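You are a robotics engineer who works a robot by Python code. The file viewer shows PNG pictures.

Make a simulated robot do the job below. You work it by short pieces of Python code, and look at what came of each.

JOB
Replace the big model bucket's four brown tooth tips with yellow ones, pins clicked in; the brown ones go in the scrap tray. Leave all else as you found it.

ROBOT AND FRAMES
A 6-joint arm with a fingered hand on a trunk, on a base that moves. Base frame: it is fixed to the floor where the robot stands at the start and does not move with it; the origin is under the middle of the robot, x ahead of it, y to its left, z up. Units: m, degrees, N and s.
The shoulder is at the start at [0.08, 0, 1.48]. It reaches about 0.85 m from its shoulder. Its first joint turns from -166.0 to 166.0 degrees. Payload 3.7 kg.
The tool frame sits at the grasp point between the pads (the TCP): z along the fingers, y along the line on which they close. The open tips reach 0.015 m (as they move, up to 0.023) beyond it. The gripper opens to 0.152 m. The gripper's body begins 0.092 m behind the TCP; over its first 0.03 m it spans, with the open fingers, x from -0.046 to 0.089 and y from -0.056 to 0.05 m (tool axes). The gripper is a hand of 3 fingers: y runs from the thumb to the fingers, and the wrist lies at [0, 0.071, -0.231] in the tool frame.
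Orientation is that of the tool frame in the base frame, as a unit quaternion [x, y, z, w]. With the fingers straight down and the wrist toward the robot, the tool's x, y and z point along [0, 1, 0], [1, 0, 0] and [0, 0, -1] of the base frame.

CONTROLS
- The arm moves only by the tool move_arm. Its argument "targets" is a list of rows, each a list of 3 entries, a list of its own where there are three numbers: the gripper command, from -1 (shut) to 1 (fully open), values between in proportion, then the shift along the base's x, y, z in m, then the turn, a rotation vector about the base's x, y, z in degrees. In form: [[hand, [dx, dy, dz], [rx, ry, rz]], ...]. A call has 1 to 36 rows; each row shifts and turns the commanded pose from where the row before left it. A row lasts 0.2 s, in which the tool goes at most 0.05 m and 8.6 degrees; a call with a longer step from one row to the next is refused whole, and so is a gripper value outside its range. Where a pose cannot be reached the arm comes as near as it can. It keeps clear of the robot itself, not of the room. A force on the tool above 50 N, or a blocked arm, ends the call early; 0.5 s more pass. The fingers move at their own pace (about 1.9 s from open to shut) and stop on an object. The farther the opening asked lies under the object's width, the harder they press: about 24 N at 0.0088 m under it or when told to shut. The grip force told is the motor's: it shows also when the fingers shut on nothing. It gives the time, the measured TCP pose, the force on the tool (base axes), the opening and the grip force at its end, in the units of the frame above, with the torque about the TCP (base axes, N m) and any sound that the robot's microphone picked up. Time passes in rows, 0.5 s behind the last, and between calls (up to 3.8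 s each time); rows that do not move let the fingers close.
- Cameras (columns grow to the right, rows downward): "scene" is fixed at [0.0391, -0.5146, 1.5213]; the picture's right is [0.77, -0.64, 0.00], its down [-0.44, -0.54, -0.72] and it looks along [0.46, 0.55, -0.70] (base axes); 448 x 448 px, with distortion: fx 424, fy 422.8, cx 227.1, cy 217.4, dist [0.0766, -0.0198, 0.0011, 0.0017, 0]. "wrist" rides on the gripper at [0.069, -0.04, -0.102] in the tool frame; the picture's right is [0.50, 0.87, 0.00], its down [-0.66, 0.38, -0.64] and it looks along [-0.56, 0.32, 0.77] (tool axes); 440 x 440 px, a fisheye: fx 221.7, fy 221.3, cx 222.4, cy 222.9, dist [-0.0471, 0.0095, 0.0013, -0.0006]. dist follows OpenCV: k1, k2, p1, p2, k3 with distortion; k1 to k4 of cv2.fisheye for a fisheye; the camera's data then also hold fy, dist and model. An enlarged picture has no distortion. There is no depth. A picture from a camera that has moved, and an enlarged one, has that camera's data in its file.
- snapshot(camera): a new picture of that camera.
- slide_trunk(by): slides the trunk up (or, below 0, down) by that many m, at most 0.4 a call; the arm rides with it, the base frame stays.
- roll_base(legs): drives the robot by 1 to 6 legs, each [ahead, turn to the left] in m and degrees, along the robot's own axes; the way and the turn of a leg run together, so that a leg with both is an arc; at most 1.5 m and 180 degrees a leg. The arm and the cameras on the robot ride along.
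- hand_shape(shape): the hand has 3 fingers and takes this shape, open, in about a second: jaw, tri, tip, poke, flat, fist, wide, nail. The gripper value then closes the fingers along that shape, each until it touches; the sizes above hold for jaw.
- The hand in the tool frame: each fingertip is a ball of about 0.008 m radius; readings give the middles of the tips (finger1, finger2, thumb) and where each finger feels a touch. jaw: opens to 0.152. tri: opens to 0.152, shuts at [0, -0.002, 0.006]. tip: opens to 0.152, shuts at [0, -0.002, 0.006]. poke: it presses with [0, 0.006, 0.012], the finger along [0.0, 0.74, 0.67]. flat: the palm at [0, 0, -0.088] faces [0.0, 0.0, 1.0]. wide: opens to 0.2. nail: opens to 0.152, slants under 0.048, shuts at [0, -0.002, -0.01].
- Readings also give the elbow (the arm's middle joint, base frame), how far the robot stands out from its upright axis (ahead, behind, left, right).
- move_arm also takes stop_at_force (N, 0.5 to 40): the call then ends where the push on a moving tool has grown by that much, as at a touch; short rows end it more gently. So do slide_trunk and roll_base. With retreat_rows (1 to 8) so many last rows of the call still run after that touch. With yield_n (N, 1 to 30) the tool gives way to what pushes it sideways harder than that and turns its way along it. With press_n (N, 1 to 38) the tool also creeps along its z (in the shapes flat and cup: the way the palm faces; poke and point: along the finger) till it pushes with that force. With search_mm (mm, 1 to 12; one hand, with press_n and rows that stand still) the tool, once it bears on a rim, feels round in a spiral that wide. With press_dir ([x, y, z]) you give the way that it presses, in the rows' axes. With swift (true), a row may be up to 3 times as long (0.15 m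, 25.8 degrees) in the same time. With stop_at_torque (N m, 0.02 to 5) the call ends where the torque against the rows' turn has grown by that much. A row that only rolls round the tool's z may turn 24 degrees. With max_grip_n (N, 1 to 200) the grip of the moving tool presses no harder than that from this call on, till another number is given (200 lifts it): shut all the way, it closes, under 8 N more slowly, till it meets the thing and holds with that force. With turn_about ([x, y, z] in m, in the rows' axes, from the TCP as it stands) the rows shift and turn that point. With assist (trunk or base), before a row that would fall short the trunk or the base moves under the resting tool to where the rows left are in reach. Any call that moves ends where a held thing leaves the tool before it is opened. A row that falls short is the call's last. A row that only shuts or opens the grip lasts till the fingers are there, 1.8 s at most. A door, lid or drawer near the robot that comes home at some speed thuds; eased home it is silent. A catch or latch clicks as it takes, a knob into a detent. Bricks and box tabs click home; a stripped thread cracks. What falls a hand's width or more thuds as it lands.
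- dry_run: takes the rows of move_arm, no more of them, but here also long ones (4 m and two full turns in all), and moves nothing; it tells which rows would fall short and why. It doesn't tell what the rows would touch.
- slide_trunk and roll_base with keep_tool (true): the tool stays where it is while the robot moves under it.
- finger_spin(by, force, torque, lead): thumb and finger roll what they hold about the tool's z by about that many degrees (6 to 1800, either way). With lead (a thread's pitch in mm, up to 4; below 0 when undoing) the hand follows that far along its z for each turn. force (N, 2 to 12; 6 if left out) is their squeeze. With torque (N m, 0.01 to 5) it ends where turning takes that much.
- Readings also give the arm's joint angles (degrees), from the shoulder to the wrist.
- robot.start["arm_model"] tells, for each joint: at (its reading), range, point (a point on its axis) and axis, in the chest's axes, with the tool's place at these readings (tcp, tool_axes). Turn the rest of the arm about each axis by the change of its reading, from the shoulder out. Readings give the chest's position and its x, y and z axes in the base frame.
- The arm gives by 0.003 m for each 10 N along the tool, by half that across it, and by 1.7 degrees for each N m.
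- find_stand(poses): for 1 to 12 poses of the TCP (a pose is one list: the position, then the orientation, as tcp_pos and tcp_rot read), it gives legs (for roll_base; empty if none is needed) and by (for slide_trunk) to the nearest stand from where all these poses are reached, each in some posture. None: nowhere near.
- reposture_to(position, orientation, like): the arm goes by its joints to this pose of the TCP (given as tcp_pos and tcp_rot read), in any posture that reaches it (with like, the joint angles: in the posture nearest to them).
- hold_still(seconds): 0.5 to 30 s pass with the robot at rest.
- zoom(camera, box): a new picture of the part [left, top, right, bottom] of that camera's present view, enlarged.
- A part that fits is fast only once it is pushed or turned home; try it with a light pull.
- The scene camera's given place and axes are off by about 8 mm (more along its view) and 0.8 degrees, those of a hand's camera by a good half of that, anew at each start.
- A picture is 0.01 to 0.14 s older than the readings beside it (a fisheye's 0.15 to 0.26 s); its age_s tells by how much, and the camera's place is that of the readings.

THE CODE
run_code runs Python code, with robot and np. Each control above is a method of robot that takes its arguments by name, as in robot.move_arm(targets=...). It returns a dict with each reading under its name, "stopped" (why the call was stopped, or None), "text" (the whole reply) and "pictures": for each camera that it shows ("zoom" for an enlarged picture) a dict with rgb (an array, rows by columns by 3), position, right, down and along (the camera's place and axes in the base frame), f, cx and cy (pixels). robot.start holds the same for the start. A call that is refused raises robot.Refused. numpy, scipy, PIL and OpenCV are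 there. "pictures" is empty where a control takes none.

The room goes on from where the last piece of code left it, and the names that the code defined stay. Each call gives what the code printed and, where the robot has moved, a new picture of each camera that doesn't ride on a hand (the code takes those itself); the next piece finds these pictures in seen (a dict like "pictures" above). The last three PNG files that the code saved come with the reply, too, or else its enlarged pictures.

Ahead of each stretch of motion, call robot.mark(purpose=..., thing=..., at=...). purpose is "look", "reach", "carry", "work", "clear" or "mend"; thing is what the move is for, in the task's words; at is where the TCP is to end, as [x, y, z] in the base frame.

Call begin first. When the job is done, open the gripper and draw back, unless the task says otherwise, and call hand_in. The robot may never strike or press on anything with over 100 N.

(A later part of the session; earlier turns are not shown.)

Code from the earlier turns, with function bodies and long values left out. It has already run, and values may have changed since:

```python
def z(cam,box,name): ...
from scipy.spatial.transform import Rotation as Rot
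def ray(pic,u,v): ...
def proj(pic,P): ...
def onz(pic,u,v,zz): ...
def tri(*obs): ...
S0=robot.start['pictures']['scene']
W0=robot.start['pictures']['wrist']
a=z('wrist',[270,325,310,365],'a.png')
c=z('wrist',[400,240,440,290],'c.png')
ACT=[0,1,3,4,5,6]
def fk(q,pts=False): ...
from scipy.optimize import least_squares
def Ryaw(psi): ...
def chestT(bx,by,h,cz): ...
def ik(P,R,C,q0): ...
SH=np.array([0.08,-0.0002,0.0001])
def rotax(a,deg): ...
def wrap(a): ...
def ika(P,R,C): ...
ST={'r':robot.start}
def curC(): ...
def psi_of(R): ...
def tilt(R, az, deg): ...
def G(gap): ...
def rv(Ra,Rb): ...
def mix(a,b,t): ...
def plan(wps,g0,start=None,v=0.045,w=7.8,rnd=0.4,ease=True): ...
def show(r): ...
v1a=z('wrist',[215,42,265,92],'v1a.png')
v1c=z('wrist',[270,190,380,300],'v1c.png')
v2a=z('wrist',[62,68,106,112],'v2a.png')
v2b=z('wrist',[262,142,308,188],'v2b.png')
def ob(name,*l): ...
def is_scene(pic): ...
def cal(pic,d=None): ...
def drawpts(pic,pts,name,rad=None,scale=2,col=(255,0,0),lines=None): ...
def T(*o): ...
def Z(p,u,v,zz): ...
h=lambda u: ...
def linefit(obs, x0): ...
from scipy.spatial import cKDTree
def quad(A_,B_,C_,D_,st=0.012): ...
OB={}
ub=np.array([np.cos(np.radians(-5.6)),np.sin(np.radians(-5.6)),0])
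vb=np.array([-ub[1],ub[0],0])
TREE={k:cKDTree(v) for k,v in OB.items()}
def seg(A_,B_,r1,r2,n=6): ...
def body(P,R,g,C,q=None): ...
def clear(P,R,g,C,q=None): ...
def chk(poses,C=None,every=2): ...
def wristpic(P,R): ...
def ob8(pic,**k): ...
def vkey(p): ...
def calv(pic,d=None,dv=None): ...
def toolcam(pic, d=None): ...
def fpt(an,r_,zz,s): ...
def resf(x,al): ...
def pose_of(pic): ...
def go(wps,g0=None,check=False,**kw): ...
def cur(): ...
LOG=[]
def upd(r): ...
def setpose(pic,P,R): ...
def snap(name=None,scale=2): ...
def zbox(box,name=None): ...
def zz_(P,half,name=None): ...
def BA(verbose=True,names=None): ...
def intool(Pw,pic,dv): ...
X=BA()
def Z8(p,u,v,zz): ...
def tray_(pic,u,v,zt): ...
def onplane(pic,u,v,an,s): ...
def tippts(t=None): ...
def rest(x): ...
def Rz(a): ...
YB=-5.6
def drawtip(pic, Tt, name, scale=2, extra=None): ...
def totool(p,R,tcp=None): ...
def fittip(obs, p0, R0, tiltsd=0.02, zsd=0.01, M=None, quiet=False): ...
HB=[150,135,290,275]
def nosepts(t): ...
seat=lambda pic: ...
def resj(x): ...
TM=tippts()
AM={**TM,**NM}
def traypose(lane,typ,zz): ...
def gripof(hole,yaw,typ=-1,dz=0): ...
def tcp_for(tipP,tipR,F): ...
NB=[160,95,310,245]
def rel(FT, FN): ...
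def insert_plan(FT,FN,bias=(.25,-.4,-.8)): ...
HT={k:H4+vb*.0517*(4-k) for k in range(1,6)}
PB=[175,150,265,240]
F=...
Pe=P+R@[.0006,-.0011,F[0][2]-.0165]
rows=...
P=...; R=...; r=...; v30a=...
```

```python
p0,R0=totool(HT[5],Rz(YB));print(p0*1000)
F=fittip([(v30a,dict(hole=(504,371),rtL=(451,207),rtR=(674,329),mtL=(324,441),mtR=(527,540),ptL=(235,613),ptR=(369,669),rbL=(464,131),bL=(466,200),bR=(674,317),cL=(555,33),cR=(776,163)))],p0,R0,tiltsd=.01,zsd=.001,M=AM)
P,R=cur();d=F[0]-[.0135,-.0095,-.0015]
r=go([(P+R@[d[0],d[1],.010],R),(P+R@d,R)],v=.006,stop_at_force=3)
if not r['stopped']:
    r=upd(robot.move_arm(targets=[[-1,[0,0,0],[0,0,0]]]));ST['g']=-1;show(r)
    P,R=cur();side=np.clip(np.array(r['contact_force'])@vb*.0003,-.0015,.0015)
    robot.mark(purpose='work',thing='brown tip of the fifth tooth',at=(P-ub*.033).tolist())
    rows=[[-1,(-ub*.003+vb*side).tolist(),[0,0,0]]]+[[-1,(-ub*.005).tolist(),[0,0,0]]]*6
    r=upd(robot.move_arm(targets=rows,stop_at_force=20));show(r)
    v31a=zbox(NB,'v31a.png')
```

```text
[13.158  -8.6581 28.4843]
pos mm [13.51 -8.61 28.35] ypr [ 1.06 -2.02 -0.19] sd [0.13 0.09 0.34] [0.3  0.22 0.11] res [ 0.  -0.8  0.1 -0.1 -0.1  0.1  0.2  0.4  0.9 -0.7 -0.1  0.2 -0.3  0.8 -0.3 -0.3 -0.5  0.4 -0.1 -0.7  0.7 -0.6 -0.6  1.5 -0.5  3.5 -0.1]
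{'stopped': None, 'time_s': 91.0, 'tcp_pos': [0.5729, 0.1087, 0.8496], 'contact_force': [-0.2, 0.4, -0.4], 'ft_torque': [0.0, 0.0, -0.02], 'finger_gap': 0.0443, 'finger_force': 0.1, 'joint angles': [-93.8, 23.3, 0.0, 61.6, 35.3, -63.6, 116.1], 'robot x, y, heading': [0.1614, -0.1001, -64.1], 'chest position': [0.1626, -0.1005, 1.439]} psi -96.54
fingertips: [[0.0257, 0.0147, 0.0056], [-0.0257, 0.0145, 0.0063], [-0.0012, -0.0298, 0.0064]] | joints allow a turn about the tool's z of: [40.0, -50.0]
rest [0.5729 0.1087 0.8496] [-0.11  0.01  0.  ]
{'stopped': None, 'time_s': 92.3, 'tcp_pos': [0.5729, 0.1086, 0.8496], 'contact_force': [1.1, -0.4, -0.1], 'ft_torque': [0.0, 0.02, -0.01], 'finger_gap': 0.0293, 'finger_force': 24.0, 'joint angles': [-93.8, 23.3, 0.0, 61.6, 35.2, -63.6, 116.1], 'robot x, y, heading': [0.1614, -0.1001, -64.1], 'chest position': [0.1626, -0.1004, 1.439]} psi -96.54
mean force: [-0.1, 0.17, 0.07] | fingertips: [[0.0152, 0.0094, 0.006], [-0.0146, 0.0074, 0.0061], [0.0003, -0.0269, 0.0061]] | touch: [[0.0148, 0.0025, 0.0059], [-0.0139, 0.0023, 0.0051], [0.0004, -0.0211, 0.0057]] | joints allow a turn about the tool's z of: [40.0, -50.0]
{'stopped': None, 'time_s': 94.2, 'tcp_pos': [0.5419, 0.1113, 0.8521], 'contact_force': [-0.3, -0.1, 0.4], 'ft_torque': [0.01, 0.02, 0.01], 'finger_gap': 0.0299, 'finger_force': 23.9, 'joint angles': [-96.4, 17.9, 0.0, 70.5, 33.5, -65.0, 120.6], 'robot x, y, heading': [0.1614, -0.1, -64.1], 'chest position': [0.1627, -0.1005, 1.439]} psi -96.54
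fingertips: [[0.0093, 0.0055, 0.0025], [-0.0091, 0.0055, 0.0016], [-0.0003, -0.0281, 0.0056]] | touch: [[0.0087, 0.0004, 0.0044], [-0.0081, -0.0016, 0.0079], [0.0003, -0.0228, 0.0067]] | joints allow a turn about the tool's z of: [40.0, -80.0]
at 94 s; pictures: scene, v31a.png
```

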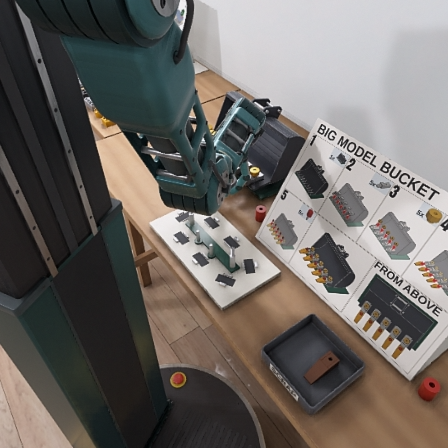

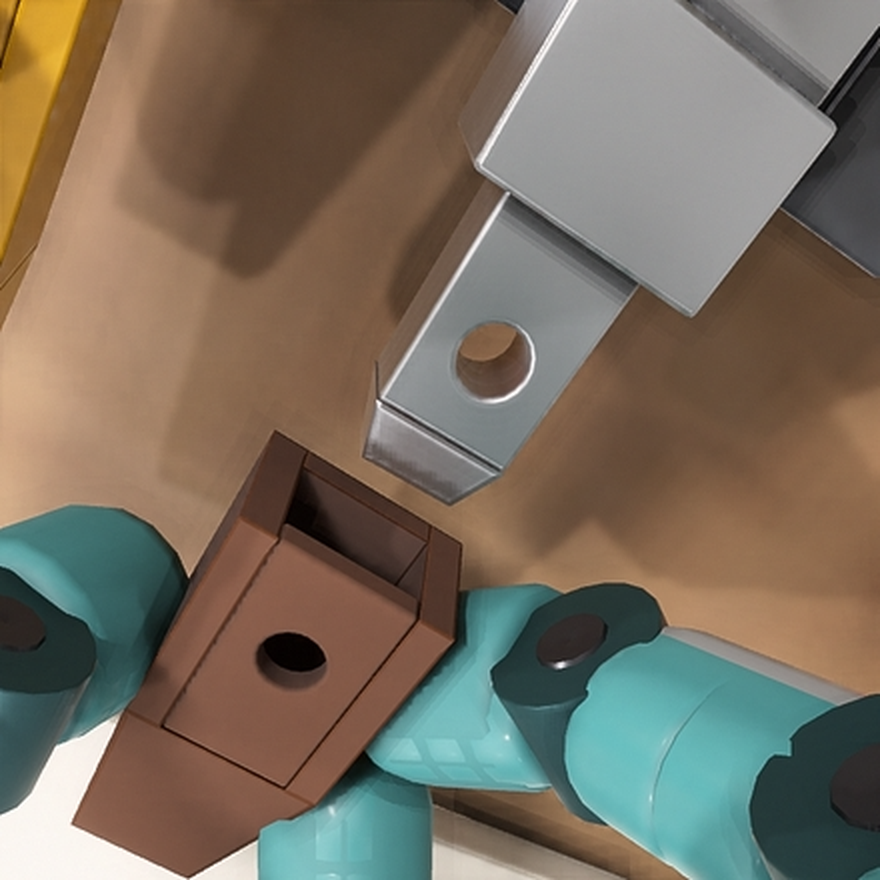

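```python
def inrobot(pic,bx,by,hd):
    q=cal(pic);R=Rz(-hd);q['position']=R@(q['position']-[bx,by,0])
    for k in('right','down','along'): q[k]=R@q[k]
    return q
sA=inrobot(S0,.12,-.046,-41.9);sB=inrobot(S0,.1614,-.1,-64.1);w0=inrobot(W0,-.0034,.0008,-.1)
print('top corner',tri((sA,50,203),(sB,118,201)))
print('foot',tri((sA,128,403),(sB,168,404)),tri((sA,128,403),(sB,168,404),(w0,h(238),h(232))))
print('estop',tri((sA,130,379),(sB,178,380),(w0,h(248),h(196))))
zt_=tri((sA,50,203),(sB,118,201))[0][2]
print([onz(sB,u,v,zt_) for u,v in((118,201),(106,232),(52,279),(24,305),(0,292))])
print('first brown',Z(seen['scene'],330,358,.82),Z(seen['scene'],308,379,.804))
for L in LOG[::3]:
    P=np.array(L['tcp_pos']);R=Rot.from_quat(L['tcp_rot']).as_matrix();C=np.eye(4);C[:3,:3]=np.array(L['chest axes']).T;C[:3,3]=L['chest position']
    S=body(P,R,L['finger_gap']/.076-1,C,np.array(L['joint angles']));bx,by,hd=L['robot x, y, heading']
    pts=np.array([Rz(-hd)@(s[1]-[bx,by,0]) for s in S]);rr_=np.array([s[2] for s in S])
    i=(pts[:,0]+rr_).argmax();j=(pts[:,1]+rr_).argmax()
    print(L['stands out'],S[i][0],round(pts[i,0]+rr_[i],3),S[j][0],round(pts[j,1]+rr_[j],3),round(psi_of(R)-hd))
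```

```text
top corner (array([-0.0674,  0.1083,  1.052 ]), [0.0024, 0.0024])
foot (array([-0.065 ,  0.1193,  0.2485]), [0.0006, 0.0006]) (array([-0.0647,  0.1169,  0.256 ]), [0.0011, 0.0024, 0.0035])
estop (array([-0.0749,  0.1905,  0.2529]), [0.0014, 0.0026, 0.0024])
[array([-0.0702,  0.1107,  1.052 ]), array([-0.0441,  0.0436,  1.052 ]), array([-0.0551, -0.061 ,  1.052 ]), array([-0.0579, -0.1086,  1.052 ]), array([-0.1014, -0.1059,  1.052 ])]
first brown [ 0.4149 -0.3359  0.82  ] [ 0.364 -0.334  0.804]
[0.268, 0.268, 0.615, 0.304] upper 0.146 cam 0.608 -32
[0.67, 0.268, 0.304, 0.304] cam 0.667 finger 0.087 -106
[0.661, 0.268, 0.304, 0.304] cam 0.655 finger 0.093 -106
[0.268, 0.268, 0.602, 0.304] upper 0.146 cam 0.594 -33
[0.38, 0.268, 0.304, 0.304] palm 0.387 cam 0.198 -31
[0.605, 0.268, 0.304, 0.304] finger 0.597 palm 0.247 151
[0.268, 0.268, 0.568, 0.304] upper 0.145 cam 0.56 -32
[0.268, 0.268, 0.587, 0.304] upper 0.146 cam 0.579 -31
[0.268, 0.268, 0.588, 0.304] upper 0.145 cam 0.581 -31
[0.268, 0.268, 0.616, 0.304] upper 0.146 cam 0.61 -31
[0.268, 0.268, 0.616, 0.304] upper 0.146 cam 0.608 -32
[0.268, 0.268, 0.572, 0.304] upper 0.146 cam 0.564 -32
at 94 s; pictures: none, as the robot has not moved
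```

```python
def body(P,R,g,C,q=None):
    rt=0.008+(g+1)/2*0.076;S=[]
    for an in(30,150,270):
        e=np.array([np.cos(np.radians(an)),np.sin(np.radians(an)),0]);rk=0.049+0.36*rt
        S+=[('finger',p,r_) for p,r_ in seg(e*rt+[0,0,.006],e*rk+[0,0,-.044],.009,.013,4)+seg(e*rk+[0,0,-.044],e*.04+[0,0,-.09],.013,.014,4)]
    S+=[('palm',p,r_) for p,r_ in seg([0,0,-.11],[0,.01,-.15],.052,.05,3)+seg([0,.01,-.15],[0,.071,-.23],.05,.058,4)]+[('cam',np.array([.069,-.04,-.105]),.03)]
    S=[(n,P+R@p,r_) for n,p,r_ in S]
    if q is not None:
        _,pp=fk(q,True);w=lambda p:C[:3,:3]@p+C[:3,3]
        S+=[('fore',p,r_) for p,r_ in seg(w(pp[3]),w(pp[5]),.065,.055,7)]+[('upper',p,r_) for p,r_ in seg(w(SH),w(pp[3]),.065,.065,7)]
    return S
OB['side']=quad([.0,-1.03,.8],[.9,-1.075,.8],[.9,-1.075,1.5],[.0,-1.03,1.5],.015);TREE['side']=cKDTree(OB['side'])
Pd,Rd=traypose(.014,-1,.838);Rd=tilt(Rd,-35,15)
wp=[([.533,.108,.912],Ryaw(-100)),([.475,-.06,.915],tilt(Ryaw(-106),0,3)),(Pd+[.02,.05,.055],tilt(Ryaw(-101),-30,16)),(Pd,Rd)]
rows,poses=plan(wp,-1);chk(poses,every=2);t=robot.dry_run(targets=rows)['text'];print(t[:200])
if t.startswith('every'):
    robot.mark(purpose='carry',thing='brown tip to the scrap tray',at=Pd.tolist())
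    go(wp)
    r=upd(robot.move_arm(targets=[[G(.042),[0,0,0],[0,0,0]]]));ST['g']=G(.042);show(r)
    V32=snap('v32.png')
```

```text
0 [0.538 0.11  0.876] psi -98 D 0.515 (46, [-97, 16, 78, 31, -69, 126]) [(0.066, 'stand', 'finger'), (0.067, 'bucket', 'cam')]
2 [0.513 0.05  0.913] psi -102 D 0.446 (36, [-91, 6, 100, 30, -79, 130]) [(0.053, 'board', 'finger'), (0.085, 'small', 'finger')]
4 [ 0.484 -0.035  0.914] psi -105 D 0.398 (31, [-79, -5, 113, 33, -84, 123]) [(0.049, 'board', 'cam'), (0.056, 'stand', 'finger')]
6 [ 0.459 -0.121  0.908] psi -105 D 0.372 (25, [-62, -13, 119, 37, -90, 106]) [(0.063, 'stand', 'finger'), (0.071, 'board', 'cam')]
8 [ 0.435 -0.207  0.899] psi -103 D 0.367 (17, [-40, -17, 120, 39, -98, 82]) [(0.094, 'board', 'cam'), (0.103, 'stand', 'finger')]
10 [ 0.411 -0.286  0.87 ] psi -99 D 0.4 (9, [-19, -15, 112, 36, -106, 56]) [(0.1, 'board', 'finger'), (0.161, 'stand', 'finger')]
12 [ 0.4   -0.315  0.838] psi -95 D 0.435 (9, [-14, -11, 103, 32, -106, 45]) [(0.094, 'board', 'finger'), (0.145, 'small', 'finger')]
every row is in reach
fingertips at the last pose, as now bent (base frame): [[0.408, -0.322, 0.837], [0.39, -0.321, 0.833], [0.403, -0.289, 0.827]]
{'stopped': None, 'time_s': 97.5, 'tcp_pos': [0.3994, -0.3161, 0.8354], 'contact_force': [0.2, -0.1, -0.2], 'ft_torque': [0.0, 0.02, 0.03], 'finger_gap': 0.0309, 'finger_force': 24.2, 'joint angles': [-13.8, -10.7, 0.0, 102.0, 31.4, -106.6, 44.4], 'robot x, y, heading': [0.1614, -0.1, -64.1], 'chest position': [0.1619, -0.1, 1.4383]} psi -94.88
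fingertips: [[0.0093, 0.0055, 0.0025], [-0.0091, 0.0055, 0.0016], [-0.0001, -0.0279, 0.0054]] | touch: [[0.0082, -0.0001, 0.0037], [-0.0087, 0.0001, 0.0086], [0.0007, -0.0229, 0.0051]] | joints allow a turn about the tool's z of: [60.0, -30.0]
rest [ 0.3994 -0.3161  0.8354] [0.04 0.35 0.43]
{'stopped': None, 'time_s': 99.0, 'tcp_pos': [0.3994, -0.316, 0.8353], 'contact_force': [0.2, -1.1, -0.7], 'ft_torque': [-0.02, 0.0, 0.05], 'finger_gap': 0.0432, 'finger_force': 0.1, 'joint angles': [-13.9, -10.6, 0.0, 102.0, 31.3, -106.7, 44.6], 'robot x, y, heading': [0.1614, -0.1001, -64.1], 'chest position': [0.1621, -0.1002, 1.4383]} psi -95.09
mean force: [-0.18, -0.03, -0.35] | fingertips: [[0.0241, 0.0137, 0.0061], [-0.0243, 0.0136, 0.0068], [-0.0002, -0.0304, 0.0061]] | joints allow a turn about the tool's z of: [60.0, -30.0]
at 99 s; pictures: scene, v32.png
```

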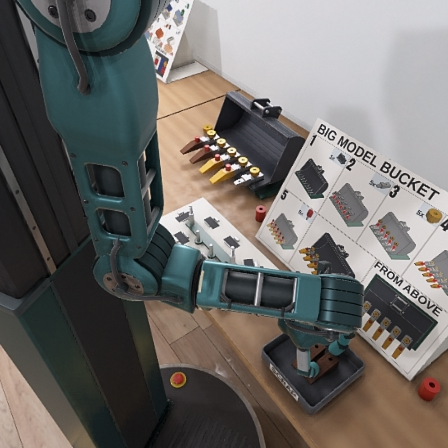

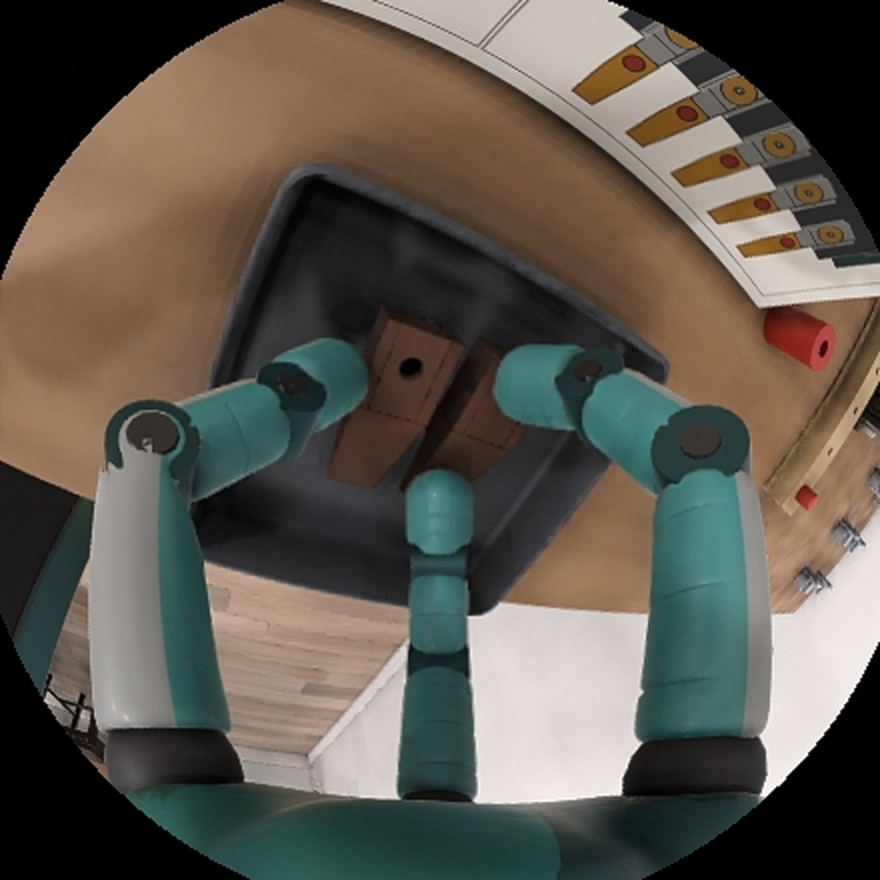

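```python
def simbase(b0,legs,n=8):
    x,y,hd=b0;out=[(x,y,hd)]
    for d,t in legs:
        for i in range(n):
            m=np.radians(hd+t/n/2);x+=d/n*np.cos(m);y+=d/n*np.sin(m);hd+=t/n;out.append((x,y,hd))
    return out
def colclear(b):
    c=[Rz(b[2])@[x,y,0]+[b[0],b[1],0] for x,y in((-.055,.12),(-.055,-.12),(-.21,.12),(-.21,-.12),(-.04,.05),(-.04,-.05))]
    legs_=min(np.hypot(b[0]-x,b[1]-y) for x,y in((.385,.52),(.30,-.965)))-.03-.304
    return round(min(.324+.051*p[1]-p[0] for p in c),3),round(legs_,3)
def chkbase(legs,P,R,g,cz=None,b0=None,every=2):
    b0=b0 or ST['r']['robot x, y, heading'];cz=cz or ST['r']['chest position'][2]
    C0=chestT(*b0,cz);s,D=ika(P,R,C0);q=[x for x in s if x[1][5]<0 and x[1][3]>13][0][1];print('q',q[ACT].round())
    Tl=np.linalg.inv(C0)@np.block([[R,np.array(P)[:,None]],[np.array([[0,0,0,1.]])]])
    B=simbase(b0,legs)
    for i,b in enumerate(B):
        if i%every and i!=len(B)-1: continue
        C=chestT(*b,cz);Tw=C@Tl;print(np.round(b,3),colclear(b),Tw[:3,3].round(3),round(psi_of(Tw[:3,:3])),clear(Tw[:3,3],Tw[:3,:3],g,C,q))
    return C,Tw[:3,3],Tw[:3,:3]
HD=np.array([.712,-.874,.817]);YD=248.5;GD,RD=gripof(HD,YD)
P,R=cur()
Pc,Rc=np.array([.34,-.45,.925]),tilt(Ryaw(-165),-60,10)
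wpc=[(P+[0,-.005,.06],tilt(Ryaw(-108),-35,17)),(Pc,Rc,G(.044))]
go(wpc,check=2)
legsD=[[.015,-28],[.19,0],[.225,67]]
C,Pw,Rw=chkbase(legsD,Pc,Rc,G(.044))
rows,poses=plan([(GD+[-.015,.02,.09],Ryaw(-195)),(GD+[0,0,.036],RD),(GD,RD)],G(.044),start=(Pw,Rw));chk(poses,C)
```

```text
0 [ 0.399 -0.317  0.853] psi -99 D 0.422 (7, [-12, -12, 106, 34, -108, 48]) [(0.089, 'board', 'finger'), (0.142, 'small', 'finger')]
2 [ 0.394 -0.333  0.897] psi -114 D 0.384 (6, [-6, -13, 116, 40, -109, 61]) [(0.12, 'board', 'finger'), (0.146, 'small', 'finger')]
4 [ 0.379 -0.366  0.906] psi -128 D 0.384 (8, [1, -11, 116, 42, -107, 70]) [(0.132, 'board', 'finger'), (0.141, 'small', 'finger')]
6 [ 0.363 -0.4    0.913] psi -143 D 0.386 (10, [7, -9, 116, 44, -105, 79]) [(0.144, 'board', 'finger'), (0.149, 'small', 'finger')]
8 [ 0.348 -0.433  0.921] psi -157 D 0.391 (14, [12, -6, 114, 44, -101, 89]) [(0.146, 'small', 'finger'), (0.157, 'board', 'finger')]
10 [ 0.34  -0.45   0.925] psi -165 D 0.394 (16, [14, -4, 114, 44, -99, 95]) [(0.149, 'small', 'finger'), (0.164, 'board', 'finger')]
11 every row is in reach
fingertips at the last pose, as now bent (base frame): [[0.333, -0.478, 0.924], [0.321, -0.432, 0.916], [0.369, -0.443, 0.922]]
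q [ 14.  -4. 114.  44. -99.  95.]
[  0.161  -0.1   -64.1  ] (np.float64(0.079), np.float64(0.325)) [ 0.34  -0.45   0.925] -165 [(0.149, 'small', 'finger'), (0.164, 'board', 'finger')]
[  0.163  -0.104 -71.1  ] (np.float64(0.065), np.float64(0.328)) [ 0.297 -0.473  0.925] -172 [(0.183, 'small', 'finger'), (0.2, 'board', 'finger')]
[  0.164  -0.107 -78.1  ] (np.float64(0.053), np.float64(0.331)) [ 0.252 -0.49   0.925] -179 [(0.221, 'small', 'finger'), (0.24, 'board', 'finger')]
[  0.164  -0.111 -85.1  ] (np.float64(0.042), np.float64(0.334)) [ 0.206 -0.502  0.925] 174 [(0.261, 'small', 'finger'), (0.283, 'board', 'finger')]
[  0.164  -0.115 -92.1  ] (np.float64(0.034), np.float64(0.338)) [ 0.158 -0.507  0.925] 167 [(0.305, 'small', 'finger'), (0.307, 'stand', 'fore')]
[  0.163  -0.162 -92.1  ] (np.float64(0.034), np.float64(0.383)) [ 0.156 -0.555  0.925] 167 [(0.317, 'small', 'finger'), (0.33, 'stand', 'fore')]
[  0.161  -0.21  -92.1  ] (np.float64(0.033), np.float64(0.429)) [ 0.154 -0.602  0.925] 167 [(0.335, 'small', 'finger'), (0.349, 'side', 'cam')]
[  0.159  -0.257 -92.1  ] (np.float64(0.032), np.float64(0.388)) [ 0.153 -0.65   0.925] 167 [(0.302, 'side', 'cam'), (0.358, 'small', 'finger')]
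[  0.158  -0.305 -92.1  ] (np.float64(0.032), np.float64(0.342)) [ 0.151 -0.697  0.925] 167 [(0.254, 'side', 'cam'), (0.376, 'small', 'fore')]
[  0.164  -0.36  -75.35 ] (np.float64(0.044), np.float64(0.286)) [ 0.271 -0.738  0.925] -176 [(0.229, 'side', 'cam'), (0.327, 'small', 'finger')]
[  0.186  -0.412 -58.6  ] (np.float64(0.049), np.float64(0.231)) [ 0.397 -0.743  0.925] -159 [(0.241, 'side', 'finger'), (0.275, 'small', 'finger')]
[  0.221  -0.455 -41.85 ] (np.float64(0.047), np.float64(0.182)) [ 0.519 -0.711  0.925] -143 [(0.182, 'board2', 'finger'), (0.22, 'board', 'finger')]
[  0.268  -0.486 -25.1  ] (np.float64(0.037), np.float64(0.146)) [ 0.627 -0.645  0.925] -126 [(0.09, 'board2', 'finger'), (0.148, 'board', 'palm')]
0 [ 0.631 -0.657  0.924] psi -130 D 0.4 (18, [15, -3, 112, 43, -97, 97]) [(0.084, 'board2', 'finger'), (0.159, 'board', 'palm')]
2 [ 0.645 -0.698  0.92 ] psi -144 D 0.42 (25, [17, 1, 107, 40, -90, 106]) [(0.064, 'board2', 'finger'), (0.166, 'wall', 'cam')]
4 [ 0.659 -0.738  0.916] psi -159 D 0.443 (32, [19, 6, 101, 37, -83, 116]) [(0.045, 'board2', 'finger'), (0.155, 'wall', 'cam')]
6 [ 0.674 -0.779  0.912] psi -174 D 0.469 (39, [20, 11, 93, 31, -76, 127]) [(0.029, 'board2', 'finger'), (0.149, 'wall', 'cam')]
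8 [ 0.688 -0.82   0.908] psi 172 D 0.498 (32, [21, 17, 84, 25, -68, 140]) [(0.051, 'board2', 'finger'), (0.136, 'wall', 'finger')]
10 [ 0.707 -0.856  0.859] psi 159 D 0.555 (24, [21, 24, 62, 20, -51, 148]) [(0.034, 'board2', 'finger'), (0.102, 'side', 'cam')]
12 [ 0.709 -0.858  0.816] psi 158 D 0.585 (30, [21, 28, 45, 24, -38, 142]) [(0.032, 'board2', 'finger'), (0.099, 'side', 'cam')]
at 99 s; pictures: scene
```

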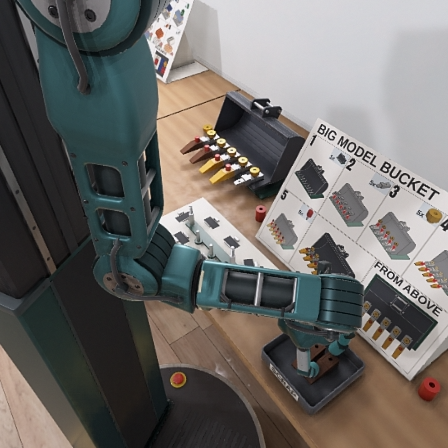

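```python
robot.mark(purpose='reach',thing='yellow tip at the far right',at=GD.tolist())
go(wpc)
legsD=[[.012,-28],[.195,0],[.218,67]]
r=upd(robot.roll_base(legs=legsD));show(r)
V33=snap('v33.png')
```

```text
{'stopped': None, 'time_s': 101.8, 'tcp_pos': [0.3394, -0.4488, 0.9268], 'contact_force': [0.1, 0.7, 0.4], 'ft_torque': [-0.03, 0.0, 0.01], 'finger_gap': 0.0442, 'finger_force': 0.1, 'joint angles': [14.0, -4.6, 0.0, 114.4, 43.6, -99.2, 94.8], 'robot x, y, heading': [0.1614, -0.1, -64.1], 'chest position': [0.1621, -0.1003, 1.4383]} psi -164.86
fingertips: [[0.0255, 0.0154, 0.0063], [-0.0263, 0.0157, 0.0061], [-0.0002, -0.0304, 0.0061]] | joints allow a turn about the tool's z of: [70.0, -20.0]
rest [ 0.3394 -0.4488  0.9268] [-0.18  0.07 -0.09]
{'stopped': None, 'time_s': 107.8, 'tcp_pos': [0.6163, -0.6454, 0.9275], 'contact_force': [0.6, 0.0, -0.1], 'ft_torque': [0.03, -0.01, 0.01], 'finger_gap': 0.0442, 'finger_force': 0.1, 'joint angles': [14.0, -4.6, 0.0, 114.4, 43.7, -99.3, 94.8], 'robot x, y, heading': [0.2603, -0.4798, -26.2], 'chest position': [0.2618, -0.48, 1.4379]} psi -126.64
fingertips: [[0.0255, 0.0154, 0.0063], [-0.0263, 0.0157, 0.0061], [-0.0002, -0.0304, 0.0061]]
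at 108 s; pictures: scene, v33.png
```

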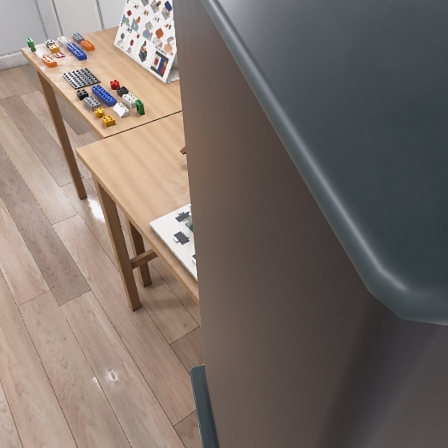

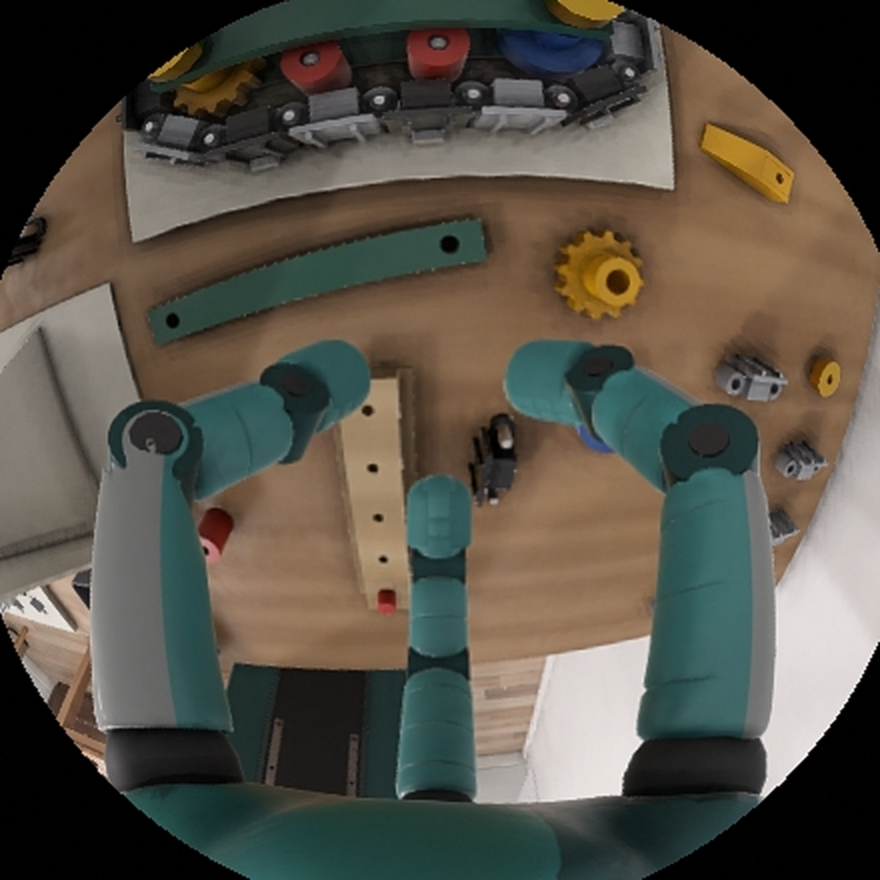

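```python
HD=Z8(V33,779,178,.817);pt=(Z8(V33,707,124,.8015)+Z8(V33,701,148,.8015))/2;YD=np.degrees(np.arctan2(*(HD-pt)[[1,0]]));print(HD,pt,YD)
print('track end',Z8(V33,650,60,.84),Z8(V33,585,0,.88),'plate',Z8(V33,675,188,.807))
GD,RD=gripof(HD,248.5)
wp=[(GD+[-.02,.02,.095],Ryaw(-193)),(GD+[0,0,.034],RD)]
rows,poses=plan(wp,ST['g']);chk(poses,every=3);t=robot.dry_run(targets=rows)['text'];print(t[:200])
if t.startswith('every') and np.linalg.norm(HD[:2]-[.712,-.874])<.02:
    go(wp,still=2)
    v34a=zz_(HD+Rz(248.5)@[-.015,0,-.005],62,'v34a.png')
```

```text
[ 0.7079 -0.8626  0.817 ] [ 0.7265 -0.8144  0.8015] -111.1826393569615
track end [ 0.7555 -0.7611  0.84  ] [ 0.7635 -0.7159  0.88  ] plate [ 0.6898 -0.7864  0.807 ]
0 [ 0.62  -0.656  0.927] psi -131 D 0.396 (17, [15, -3, 113, 43, -98, 97]) [(0.095, 'board2', 'finger'), (0.159, 'board', 'palm')]
3 [ 0.643 -0.716  0.921] psi -153 D 0.429 (28, [18, 3, 105, 39, -87, 112]) [(0.063, 'board2', 'finger'), (0.169, 'wall', 'cam')]
6 [ 0.666 -0.776  0.916] psi -175 D 0.467 (39, [20, 11, 94, 31, -76, 128]) [(0.037, 'board2', 'finger'), (0.157, 'wall', 'cam')]
9 [ 0.692 -0.834  0.889] psi 164 D 0.525 (26, [20, 21, 74, 21, -61, 146]) [(0.047, 'board2', 'finger'), (0.124, 'side', 'cam')]
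11 [ 0.705 -0.847  0.85 ] psi 158 D 0.56 (23, [19, 25, 59, 19, -48, 149]) [(0.027, 'board2', 'finger'), (0.11, 'side', 'cam')]
every row is in reach
fingertips at the last pose, as now bent (base frame): [[0.682, -0.866, 0.844], [0.701, -0.818, 0.844], [0.733, -0.859, 0.844]]
{'stopped': None, 'time_s': 110.6, 'tcp_pos': [0.7065, -0.8467, 0.8509], 'contact_force': [0.2, -0.2, 0.9], 'ft_torque': [-0.02, 0.0, -0.02], 'finger_gap': 0.0442, 'finger_force': 0.0, 'joint angles': [18.5, 25.0, 0.0, 59.0, 18.9, -48.0, 149.5], 'robot x, y, heading': [0.2602, -0.4798, -26.2], 'chest position': [0.2616, -0.4807, 1.4384]} psi 157.82
mean force: [0.41, 0.03, -0.25] | fingertips: [[0.0255, 0.0154, 0.0063], [-0.0263, 0.0157, 0.0061], [-0.0002, -0.0304, 0.0061]] | joints allow a turn about the tool's z of: [10.0, -60.0]
rest [ 0.7065 -0.8467  0.8509] [-0.19  0.29  0.13]
at 111 s; pictures: scene, v34a.png
```

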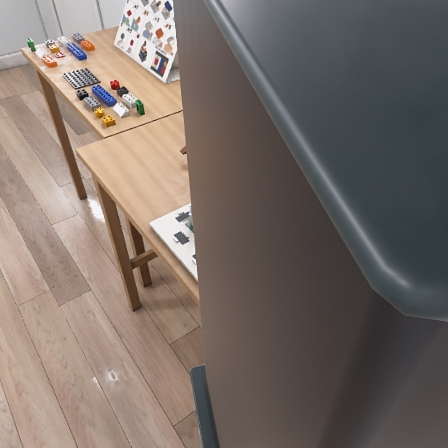

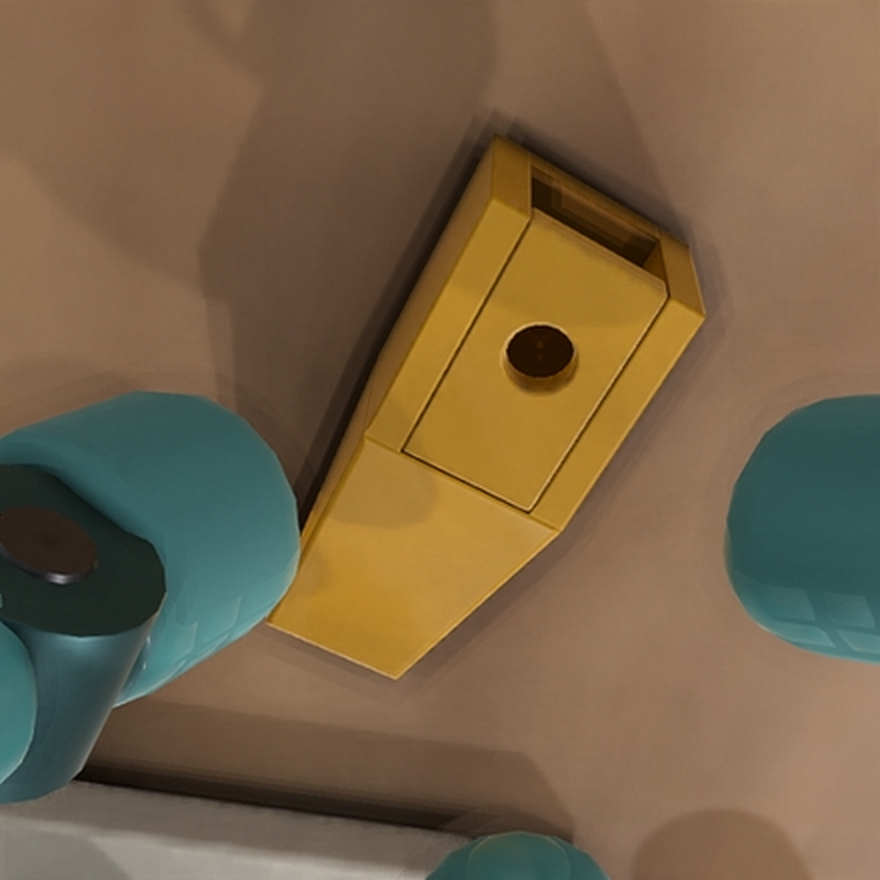

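```python
def fit_world(obs,H,Y,**k):
    p0,R0=totool(H,Rz(Y));F=fittip(obs,p0,R0,**k);P,R=cur();H=P+R@F[0];Y=Rot.from_matrix(R@F[1]).as_euler('ZYX',degrees=True)[0];print('world',H,Y);return F,H,Y
F,HD,YD=fit_world([(v34a,dict(hole=(539,357),rtL=(492,198),rtR=(706,315),rbL=(497,133),rbR=(688,243),mtL=(365,433),mtR=(560,530),ptL=(268,622),ptR=(396,679)))],HD,248.5,tiltsd=.01)
GD,RD=gripof(HD,YD,dz=-.0008);GD+=Rz(YD)@[.001,0,0]
r=go([(GD+[0,0,.018],RD),(GD,RD)],v=.006,stop_at_force=3)
r=upd(robot.move_arm(targets=[[-1,[0,0,.0005 if r['stopped'] else 0],[0,0,0]]],max_grip_n=16));ST['g']=-1;show(r)
```

```text
pos mm [17.34 -7.79 34.74] ypr [1.07 0.27 0.24] sd [0.17 0.12 0.44] [0.31 0.24 0.14] res [ 0.9  0.8 -0.1 -2.  -0.9  0.1 -0.6 -0.   0.2  1.3 -0.2  0.4  1.  -0.1 -0.7 -0.1  0.7 -0.7  0.1  0.   0.1]
world [ 0.707  -0.8658  0.8162] -111.10560203318013
{'stopped': "stopped in row 8: the force on the tool changed by as much as was asked; the commanded pose now lies on the row's line, as far along as the tool got", 'time_s': 113.2, 'tcp_pos': [0.7029, -0.8516, 0.8158], 'contact_force': [0.5, 0.0, 2.1], 'ft_torque': [0.0, 0.03, 0.03], 'finger_gap': 0.0438, 'finger_force': 0.2, 'joint angles': [19.6, 28.5, 0.0, 44.9, 24.5, -38.5, 142.1], 'robot x, y, heading': [0.2602, -0.4798, -26.2], 'chest position': [0.2614, -0.4806, 1.4384]} psi 157.83
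fingertips: [[0.0255, 0.0154, 0.0063], [-0.0263, 0.0157, 0.0061], [-0.0002, -0.0304, 0.0061]] | touch: [[0.0259, 0.0132, 0.0169], [-0.0251, 0.015, 0.0161], -] | joints allow a turn about the tool's z of: [10.0, -30.0] | stopped in row 8: the force on the tool changed by as much as was asked; the commanded pose now lies on the row's line, as far along as the tool got
rest [ 0.7029 -0.8516  0.8158] [ 0.25  0.03 -0.27]
{'stopped': None, 'time_s': 114.2, 'tcp_pos': [0.7024, -0.8513, 0.8153], 'contact_force': [-1.3, 0.2, 2.0], 'ft_torque': [-0.04, -0.01, 0.0], 'finger_gap': 0.0301, 'finger_force': 16.4, 'joint angles': [19.6, 28.3, 0.0, 45.2, 24.5, -38.6, 142.1], 'robot x, y, heading': [0.2602, -0.4798, -26.2], 'chest position': [0.2616, -0.4808, 1.4384]} psi 157.98
fingertips: [[0.0142, 0.0087, 0.0031], [-0.014, 0.0084, 0.0052], [-0.0001, -0.0263, 0.0061]] | touch: [[0.0137, 0.0022, 0.0061], [-0.0133, 0.0024, 0.0062], [-0.0001, -0.0211, 0.0067]] | joints allow a turn about the tool's z of: [10.0, -30.0]
at 114 s; pictures: scene
```

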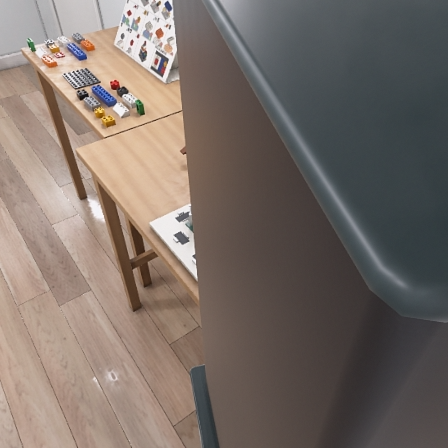

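```python
v35b=zbox(HB,'v35b.png')
P,R=cur()
Pc,Rc=np.array([.62,-.63,.93]),tilt(Ryaw(-150),-25,6)
wpc=[(P+[-.005,0,.075],Ryaw(160)),([.655,-.75,.93],Ryaw(-178)),(Pc,Rc)]
go(wpc,check=2)
```

```text
0 [ 0.701 -0.851  0.838] psi 159 D 0.569 (27, [20, 26, 55, 22, -45, 145]) [(0.035, 'board2', 'finger'), (0.105, 'side', 'cam')]
2 [ 0.684 -0.819  0.903] psi 167 D 0.505 (28, [20, 18, 82, 22, -66, 144]) [(0.057, 'board2', 'finger'), (0.14, 'side', 'cam')]
4 [ 0.657 -0.753  0.925] psi -178 D 0.447 (35, [17, 9, 100, 28, -78, 137]) [(0.065, 'board2', 'finger'), (0.167, 'wall', 'cam')]
6 [ 0.638 -0.691  0.93 ] psi -164 D 0.406 (31, [14, 0, 111, 33, -84, 128]) [(0.086, 'board2', 'finger'), (0.18, 'wall', 'cam')]
8 [ 0.623 -0.639  0.93 ] psi -152 D 0.38 (30, [9, -6, 117, 36, -85, 121]) [(0.102, 'board2', 'finger'), (0.144, 'board', 'palm')]
9 [ 0.62 -0.63  0.93] psi -150 D 0.376 (29, [8, -8, 118, 36, -86, 119]) [(0.105, 'board2', 'finger'), (0.135, 'board', 'palm')]
10 every row is in reach
fingertips at the last pose, as now bent (base frame): [[0.62, -0.647, 0.928], [0.607, -0.623, 0.924], [0.643, -0.618, 0.926]]
at 114 s; pictures: scene, v35b.png
```

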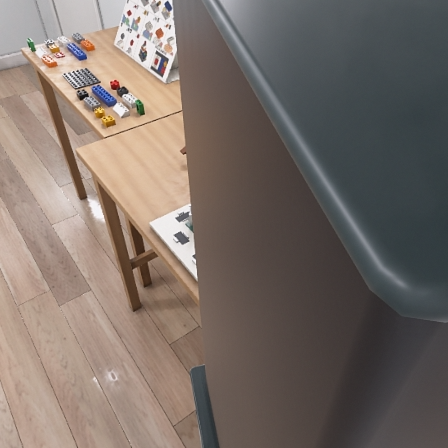

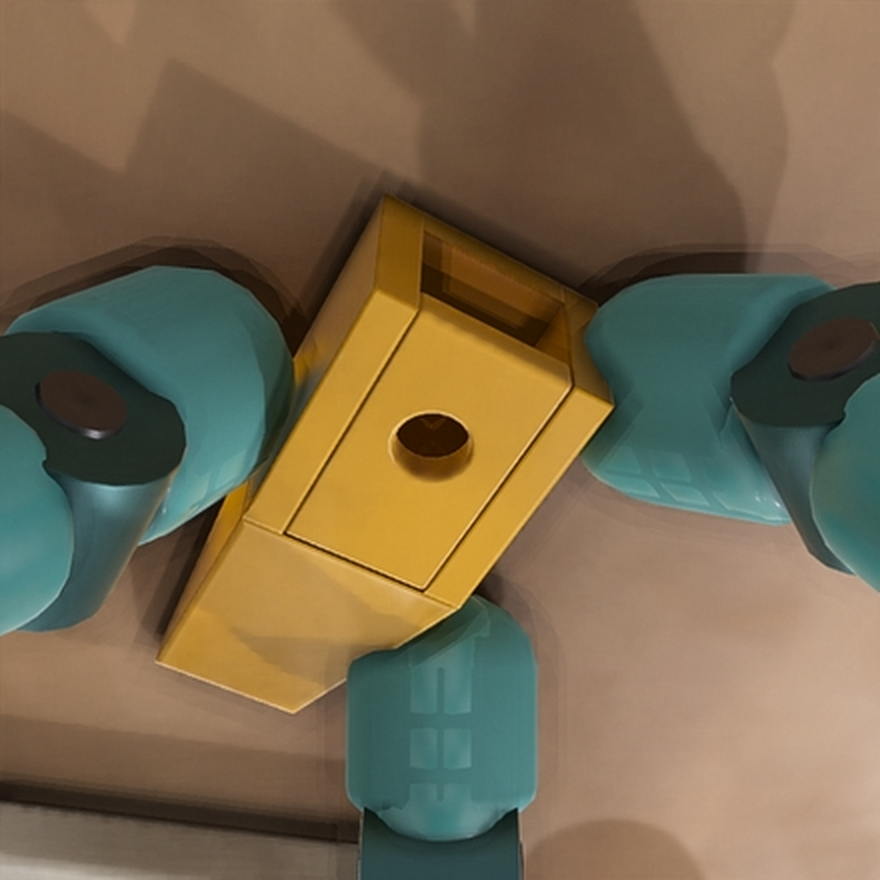

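```python
def linefit(obs,x0):
    def res(p):
        A_=np.array([p[0],0,p[2]]);d=np.array([p[1],1,0]);out=[]
        for pic,u,v in obs:
            o,r=ray(calv(pic),u,v);n=np.cross(d,r);out.append((o-A_)@n/np.linalg.norm(n))
        return out
    r=least_squares(res,x0);return r.x,r.fun
print('band top',linefit([(v1a,211,0),(v1a,440,307),(v2a,60,0),(v2a,440,205),(v2b,380,0),(v2b,440,28),(a,45,361),(a,385,250),(c,440,197),(c,123,297)],[.95,.04,.8]))
print('table edge',linefit([(v1a,175,0),(v1a,440,350),(v2a,0,12),(v2a,440,224),(v2b,330,0),(v2b,440,53),(a,45,348),(a,380,238),(c,440,184),(c,123,290)],[.95,.04,.8]))
print({n:X[n] for n in('Ahole','Abk1','Abk2','Apt1','Apt2','Bhole')})
def fit_far(obs,H,Y):
    def res(x):
        o=[]
        for pic,pts in obs:
            for n,(u,v) in pts.items(): o+=list(proj(calv(pic),x[:3]+Rz(x[3])@TM[n])-[u,v])
        return np.r_[o,(x[2]-.8165)/.001]
    rr=least_squares(res,np.r_[H,Y],x_scale=[.001,.001,.001,1]);print(rr.x,rr.fun.round(0));return rr.x[:3],rr.x[3]
HA,YA=fit_far([(v1a,dict(hole=(237,201),rtL=(236,154),rtR=(276,197),mtL=(193,214),mtR=(233,255),ptL=(140,315),ptR=(171,344))),(v2a,dict(hole=(242,201),rtL=(220,168),rtR=(266,184),mtL=(217,227),mtR=(263,242),ptL=(241,321),ptR=(274,333)))],X['Ahole'],2)
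HBt,YBt=fit_far([(v2b,dict(hole=(171,277),rtR=(122,283),rtL=(163,333),mtR=(193,213),mtL=(238,268),ptR=(277,134),ptL=(312,180))),(v1c,dict(hole=(329,174))),(a,dict(hole=(177,280)))],X['Bhole'],151)
```

```text
band top (array([0.9462, 0.059 , 0.8006]), array([ 0.0011, -0.0001, -0.0039,  0.0032,  0.0001, -0.0003, -0.0018, -0.0008,  0.0007,  0.0017]))
table edge (array([0.9389, 0.0496, 0.7978]), array([-0.0006, -0.0008,  0.0004,  0.001 , -0.0001, -0.    ,  0.0004,  0.    ,  0.0002, -0.0003]))
{'Ahole': array([0.9213, 0.3876, 0.8151]), 'Abk1': array([0.9319, 0.3988, 0.8165]), 'Abk2': array([0.9328, 0.3756, 0.8172]), 'Apt1': array([0.8674, 0.3933, 0.8013]), 'Apt2': array([0.8682, 0.3751, 0.8023]), 'Bhole': array([ 0.8383, -0.1786,  0.8158])}
[0.921  0.3869 0.8165 2.602 ] [ 1. -0. -1.  1. -1.  1.  1. -1.  1. -0.  0. -0. -1.  1. -0. -0. -0. -1.  0. -0. -0. -1. -1.  0.  0.  0.  1. -0. -0.]
[  0.838   -0.1795   0.8162 151.8173] [ 2.  2. -2. -7.  4.  1. -2.  0. -1.  4. -1. -1. -1. -0.  2.  2. -2.  0. -0.]
at 114 s; pictures: none, as the robot has not moved
```

```python
OB['wall']=quad([.946+.05*.8,.8,.8],[.946-.05*1.05,-1.05,.8],[.946-.05*1.05,-1.05,1.5],[.946+.05*.8,.8,1.5],.006);TREE['wall']=cKDTree(OB['wall'])
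def best(P,R,C):
    s,D=ika(P,R,C);s=[x for x in s if x[1][5]<0 and x[1][3]>13];return (s[0] if s else None),D
def armclear(P,R,g,C,q,keys_=('board','bucket')):
    S=[s for s in body(np.array(P),R,g,C,q) if s[0] in('fore','upper')];pts=np.array([s[1] for s in S]);rr_=np.array([s[2] for s in S])
    return min((TREE[k].query(pts)[0]-rr_).min() for k in keys_)
GB,RBp=gripof(HBt,YBt);RBp=tilt(RBp,-3,6)
GA,RAp=gripof(HA,YA,+1);RAp=tilt(RAp,-3,7)
print(GB,psi_of(RBp),clear(GB,RBp,G(.044),np.eye(4)),GA,psi_of(RAp),clear(GA,RAp,G(.044),np.eye(4)))
for nm,Pg,Rg,ys in(('B',GB,RBp,np.arange(-.3,.21,.05)),('A',GA,RAp,np.arange(0,.26,.04))):
    out=[]
    for by in ys:
        for hd in(-30,-15,0,15,30):
            bx=.324+.051*by-colclear((0,0,hd))[0]*0
            bx=colclear((0,by,hd))[0]-.035
            b=(bx,by,hd)
            if colclear(b)[1]<0.0: continue
            for cz in np.arange(1.48,1.2,-.02):
                C=chestT(*b,cz);s,D=best(Pg,Rg,C)
                if s is None or D>.598: continue
                out.append((round(armclear(Pg,Rg,-.4,C,s[1]),3),round(s[0]),np.round(b,3).tolist(),round(cz,2),round(D,3),np.round(s[1][ACT]).tolist(),colclear(b)));break
    out.sort(key=lambda o:-o[0])
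    print(nm);[print('  ',o) for o in out if o[2][2] in(0,) or o in out[:6]]
```

```text
[ 0.8539 -0.1784  0.8157] 61.14099596920289 [(0.015, 'wall', 'finger'), (0.058, 'small', 'finger')] [0.9071 0.3948 0.816 ] 93.3546767565273 [(0.003, 'wall', 'finger'), (0.009, 'bucket', 'cam')]
B
   (np.float64(0.016), 25, [0.319, -0.15, 0.0], np.float64(1.42), np.float64(0.596), [-4.0, 36.0, 35.0, -33.0, -90.0, -49.0], (np.float64(0.035), np.float64(0.339)))
   (np.float64(0.014), 31, [0.324, -0.05, 0.0], np.float64(1.42), np.float64(0.595), [8.0, 35.0, 37.0, -37.0, -84.0, -59.0], (np.float64(0.035), np.float64(0.239)))
   (np.float64(0.012), 27, [0.321, -0.1, 0.0], np.float64(1.42), np.float64(0.594), [2.0, 35.0, 38.0, -35.0, -88.0, -55.0], (np.float64(0.035), np.float64(0.289)))
   (np.float64(0.007), 21, [0.31, -0.15, -15.0], np.float64(1.4), np.float64(0.595), [-22.0, 38.0, 36.0, -33.0, -94.0, -49.0], (np.float64(0.035), np.float64(0.34)))
   (np.float64(0.005), 30, [0.318, -0.0, -15.0], np.float64(1.4), np.float64(0.594), [-4.0, 37.0, 38.0, -37.0, -85.0, -64.0], (np.float64(0.035), np.float64(0.19)))
   (np.float64(0.004), 18, [0.316, -0.2, 0.0], np.float64(1.4), np.float64(0.592), [-10.0, 36.0, 40.0, -31.0, -97.0, -47.0], (np.float64(0.035), np.float64(0.389)))
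   (np.float64(0.0), 30, [0.326, -0.0, 0.0], np.float64(1.4), np.float64(0.589), [14.0, 35.0, 42.0, -37.0, -85.0, -67.0], (np.float64(0.035), np.float64(0.189)))
   (np.float64(-0.005), 10, [0.311, -0.3, 0.0], np.float64(1.36), np.float64(0.596), [-21.0, 43.0, 36.0, -27.0, -105.0, -39.0], (np.float64(0.035), np.float64(0.331)))
   (np.float64(-0.005), 13, [0.314, -0.25, 0.0], np.float64(1.38), np.float64(0.591), [-16.0, 38.0, 40.0, -30.0, -102.0, -43.0], (np.float64(0.035), np.float64(0.381)))
   (np.float64(-0.011), 31, [0.329, 0.05, 0.0], np.float64(1.38), np.float64(0.587), [20.0, 37.0, 43.0, -38.0, -84.0, -73.0], (np.float64(0.035), np.float64(0.139)))
   (np.float64(-0.015), 34, [0.332, 0.1, 0.0], np.float64(1.36), np.float64(0.59), [25.0, 40.0, 41.0, -38.0, -81.0, -79.0], (np.float64(0.035), np.float64(0.089)))
   (np.float64(-0.024), 33, [0.334, 0.15, 0.0], np.float64(1.32), np.float64(0.589), [30.0, 44.0, 42.0, -38.0, -82.0, -86.0], (np.float64(0.035), np.float64(0.039)))
A
   (np.float64(0.058), 10, [0.335, 0.16, 0.0], np.float64(1.26), np.float64(0.594), [-34.0, 52.0, 38.0, -39.0, -105.0, -62.0], (np.float64(0.035), np.float64(0.029)))
   (np.float64(0.058), 12, [0.313, 0.16, 15.0], np.float64(1.24), np.float64(0.596), [-16.0, 55.0, 36.0, -40.0, -103.0, -65.0], (np.float64(0.035), np.float64(0.033)))
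   (np.float64(0.053), 12, [0.28, 0.2, 30.0], np.float64(1.2), np.float64(0.593), [7.0, 58.0, 38.0, -41.0, -103.0, -75.0], (np.float64(0.035), np.float64(0.003)))
   (np.float64(0.041), 6, [0.326, 0.16, -15.0], np.float64(1.2), np.float64(0.595), [-50.0, 59.0, 36.0, -40.0, -109.0, -65.0], (np.float64(0.035), np.float64(0.031)))
at 114 s; pictures: none, as the robot has not moved
```

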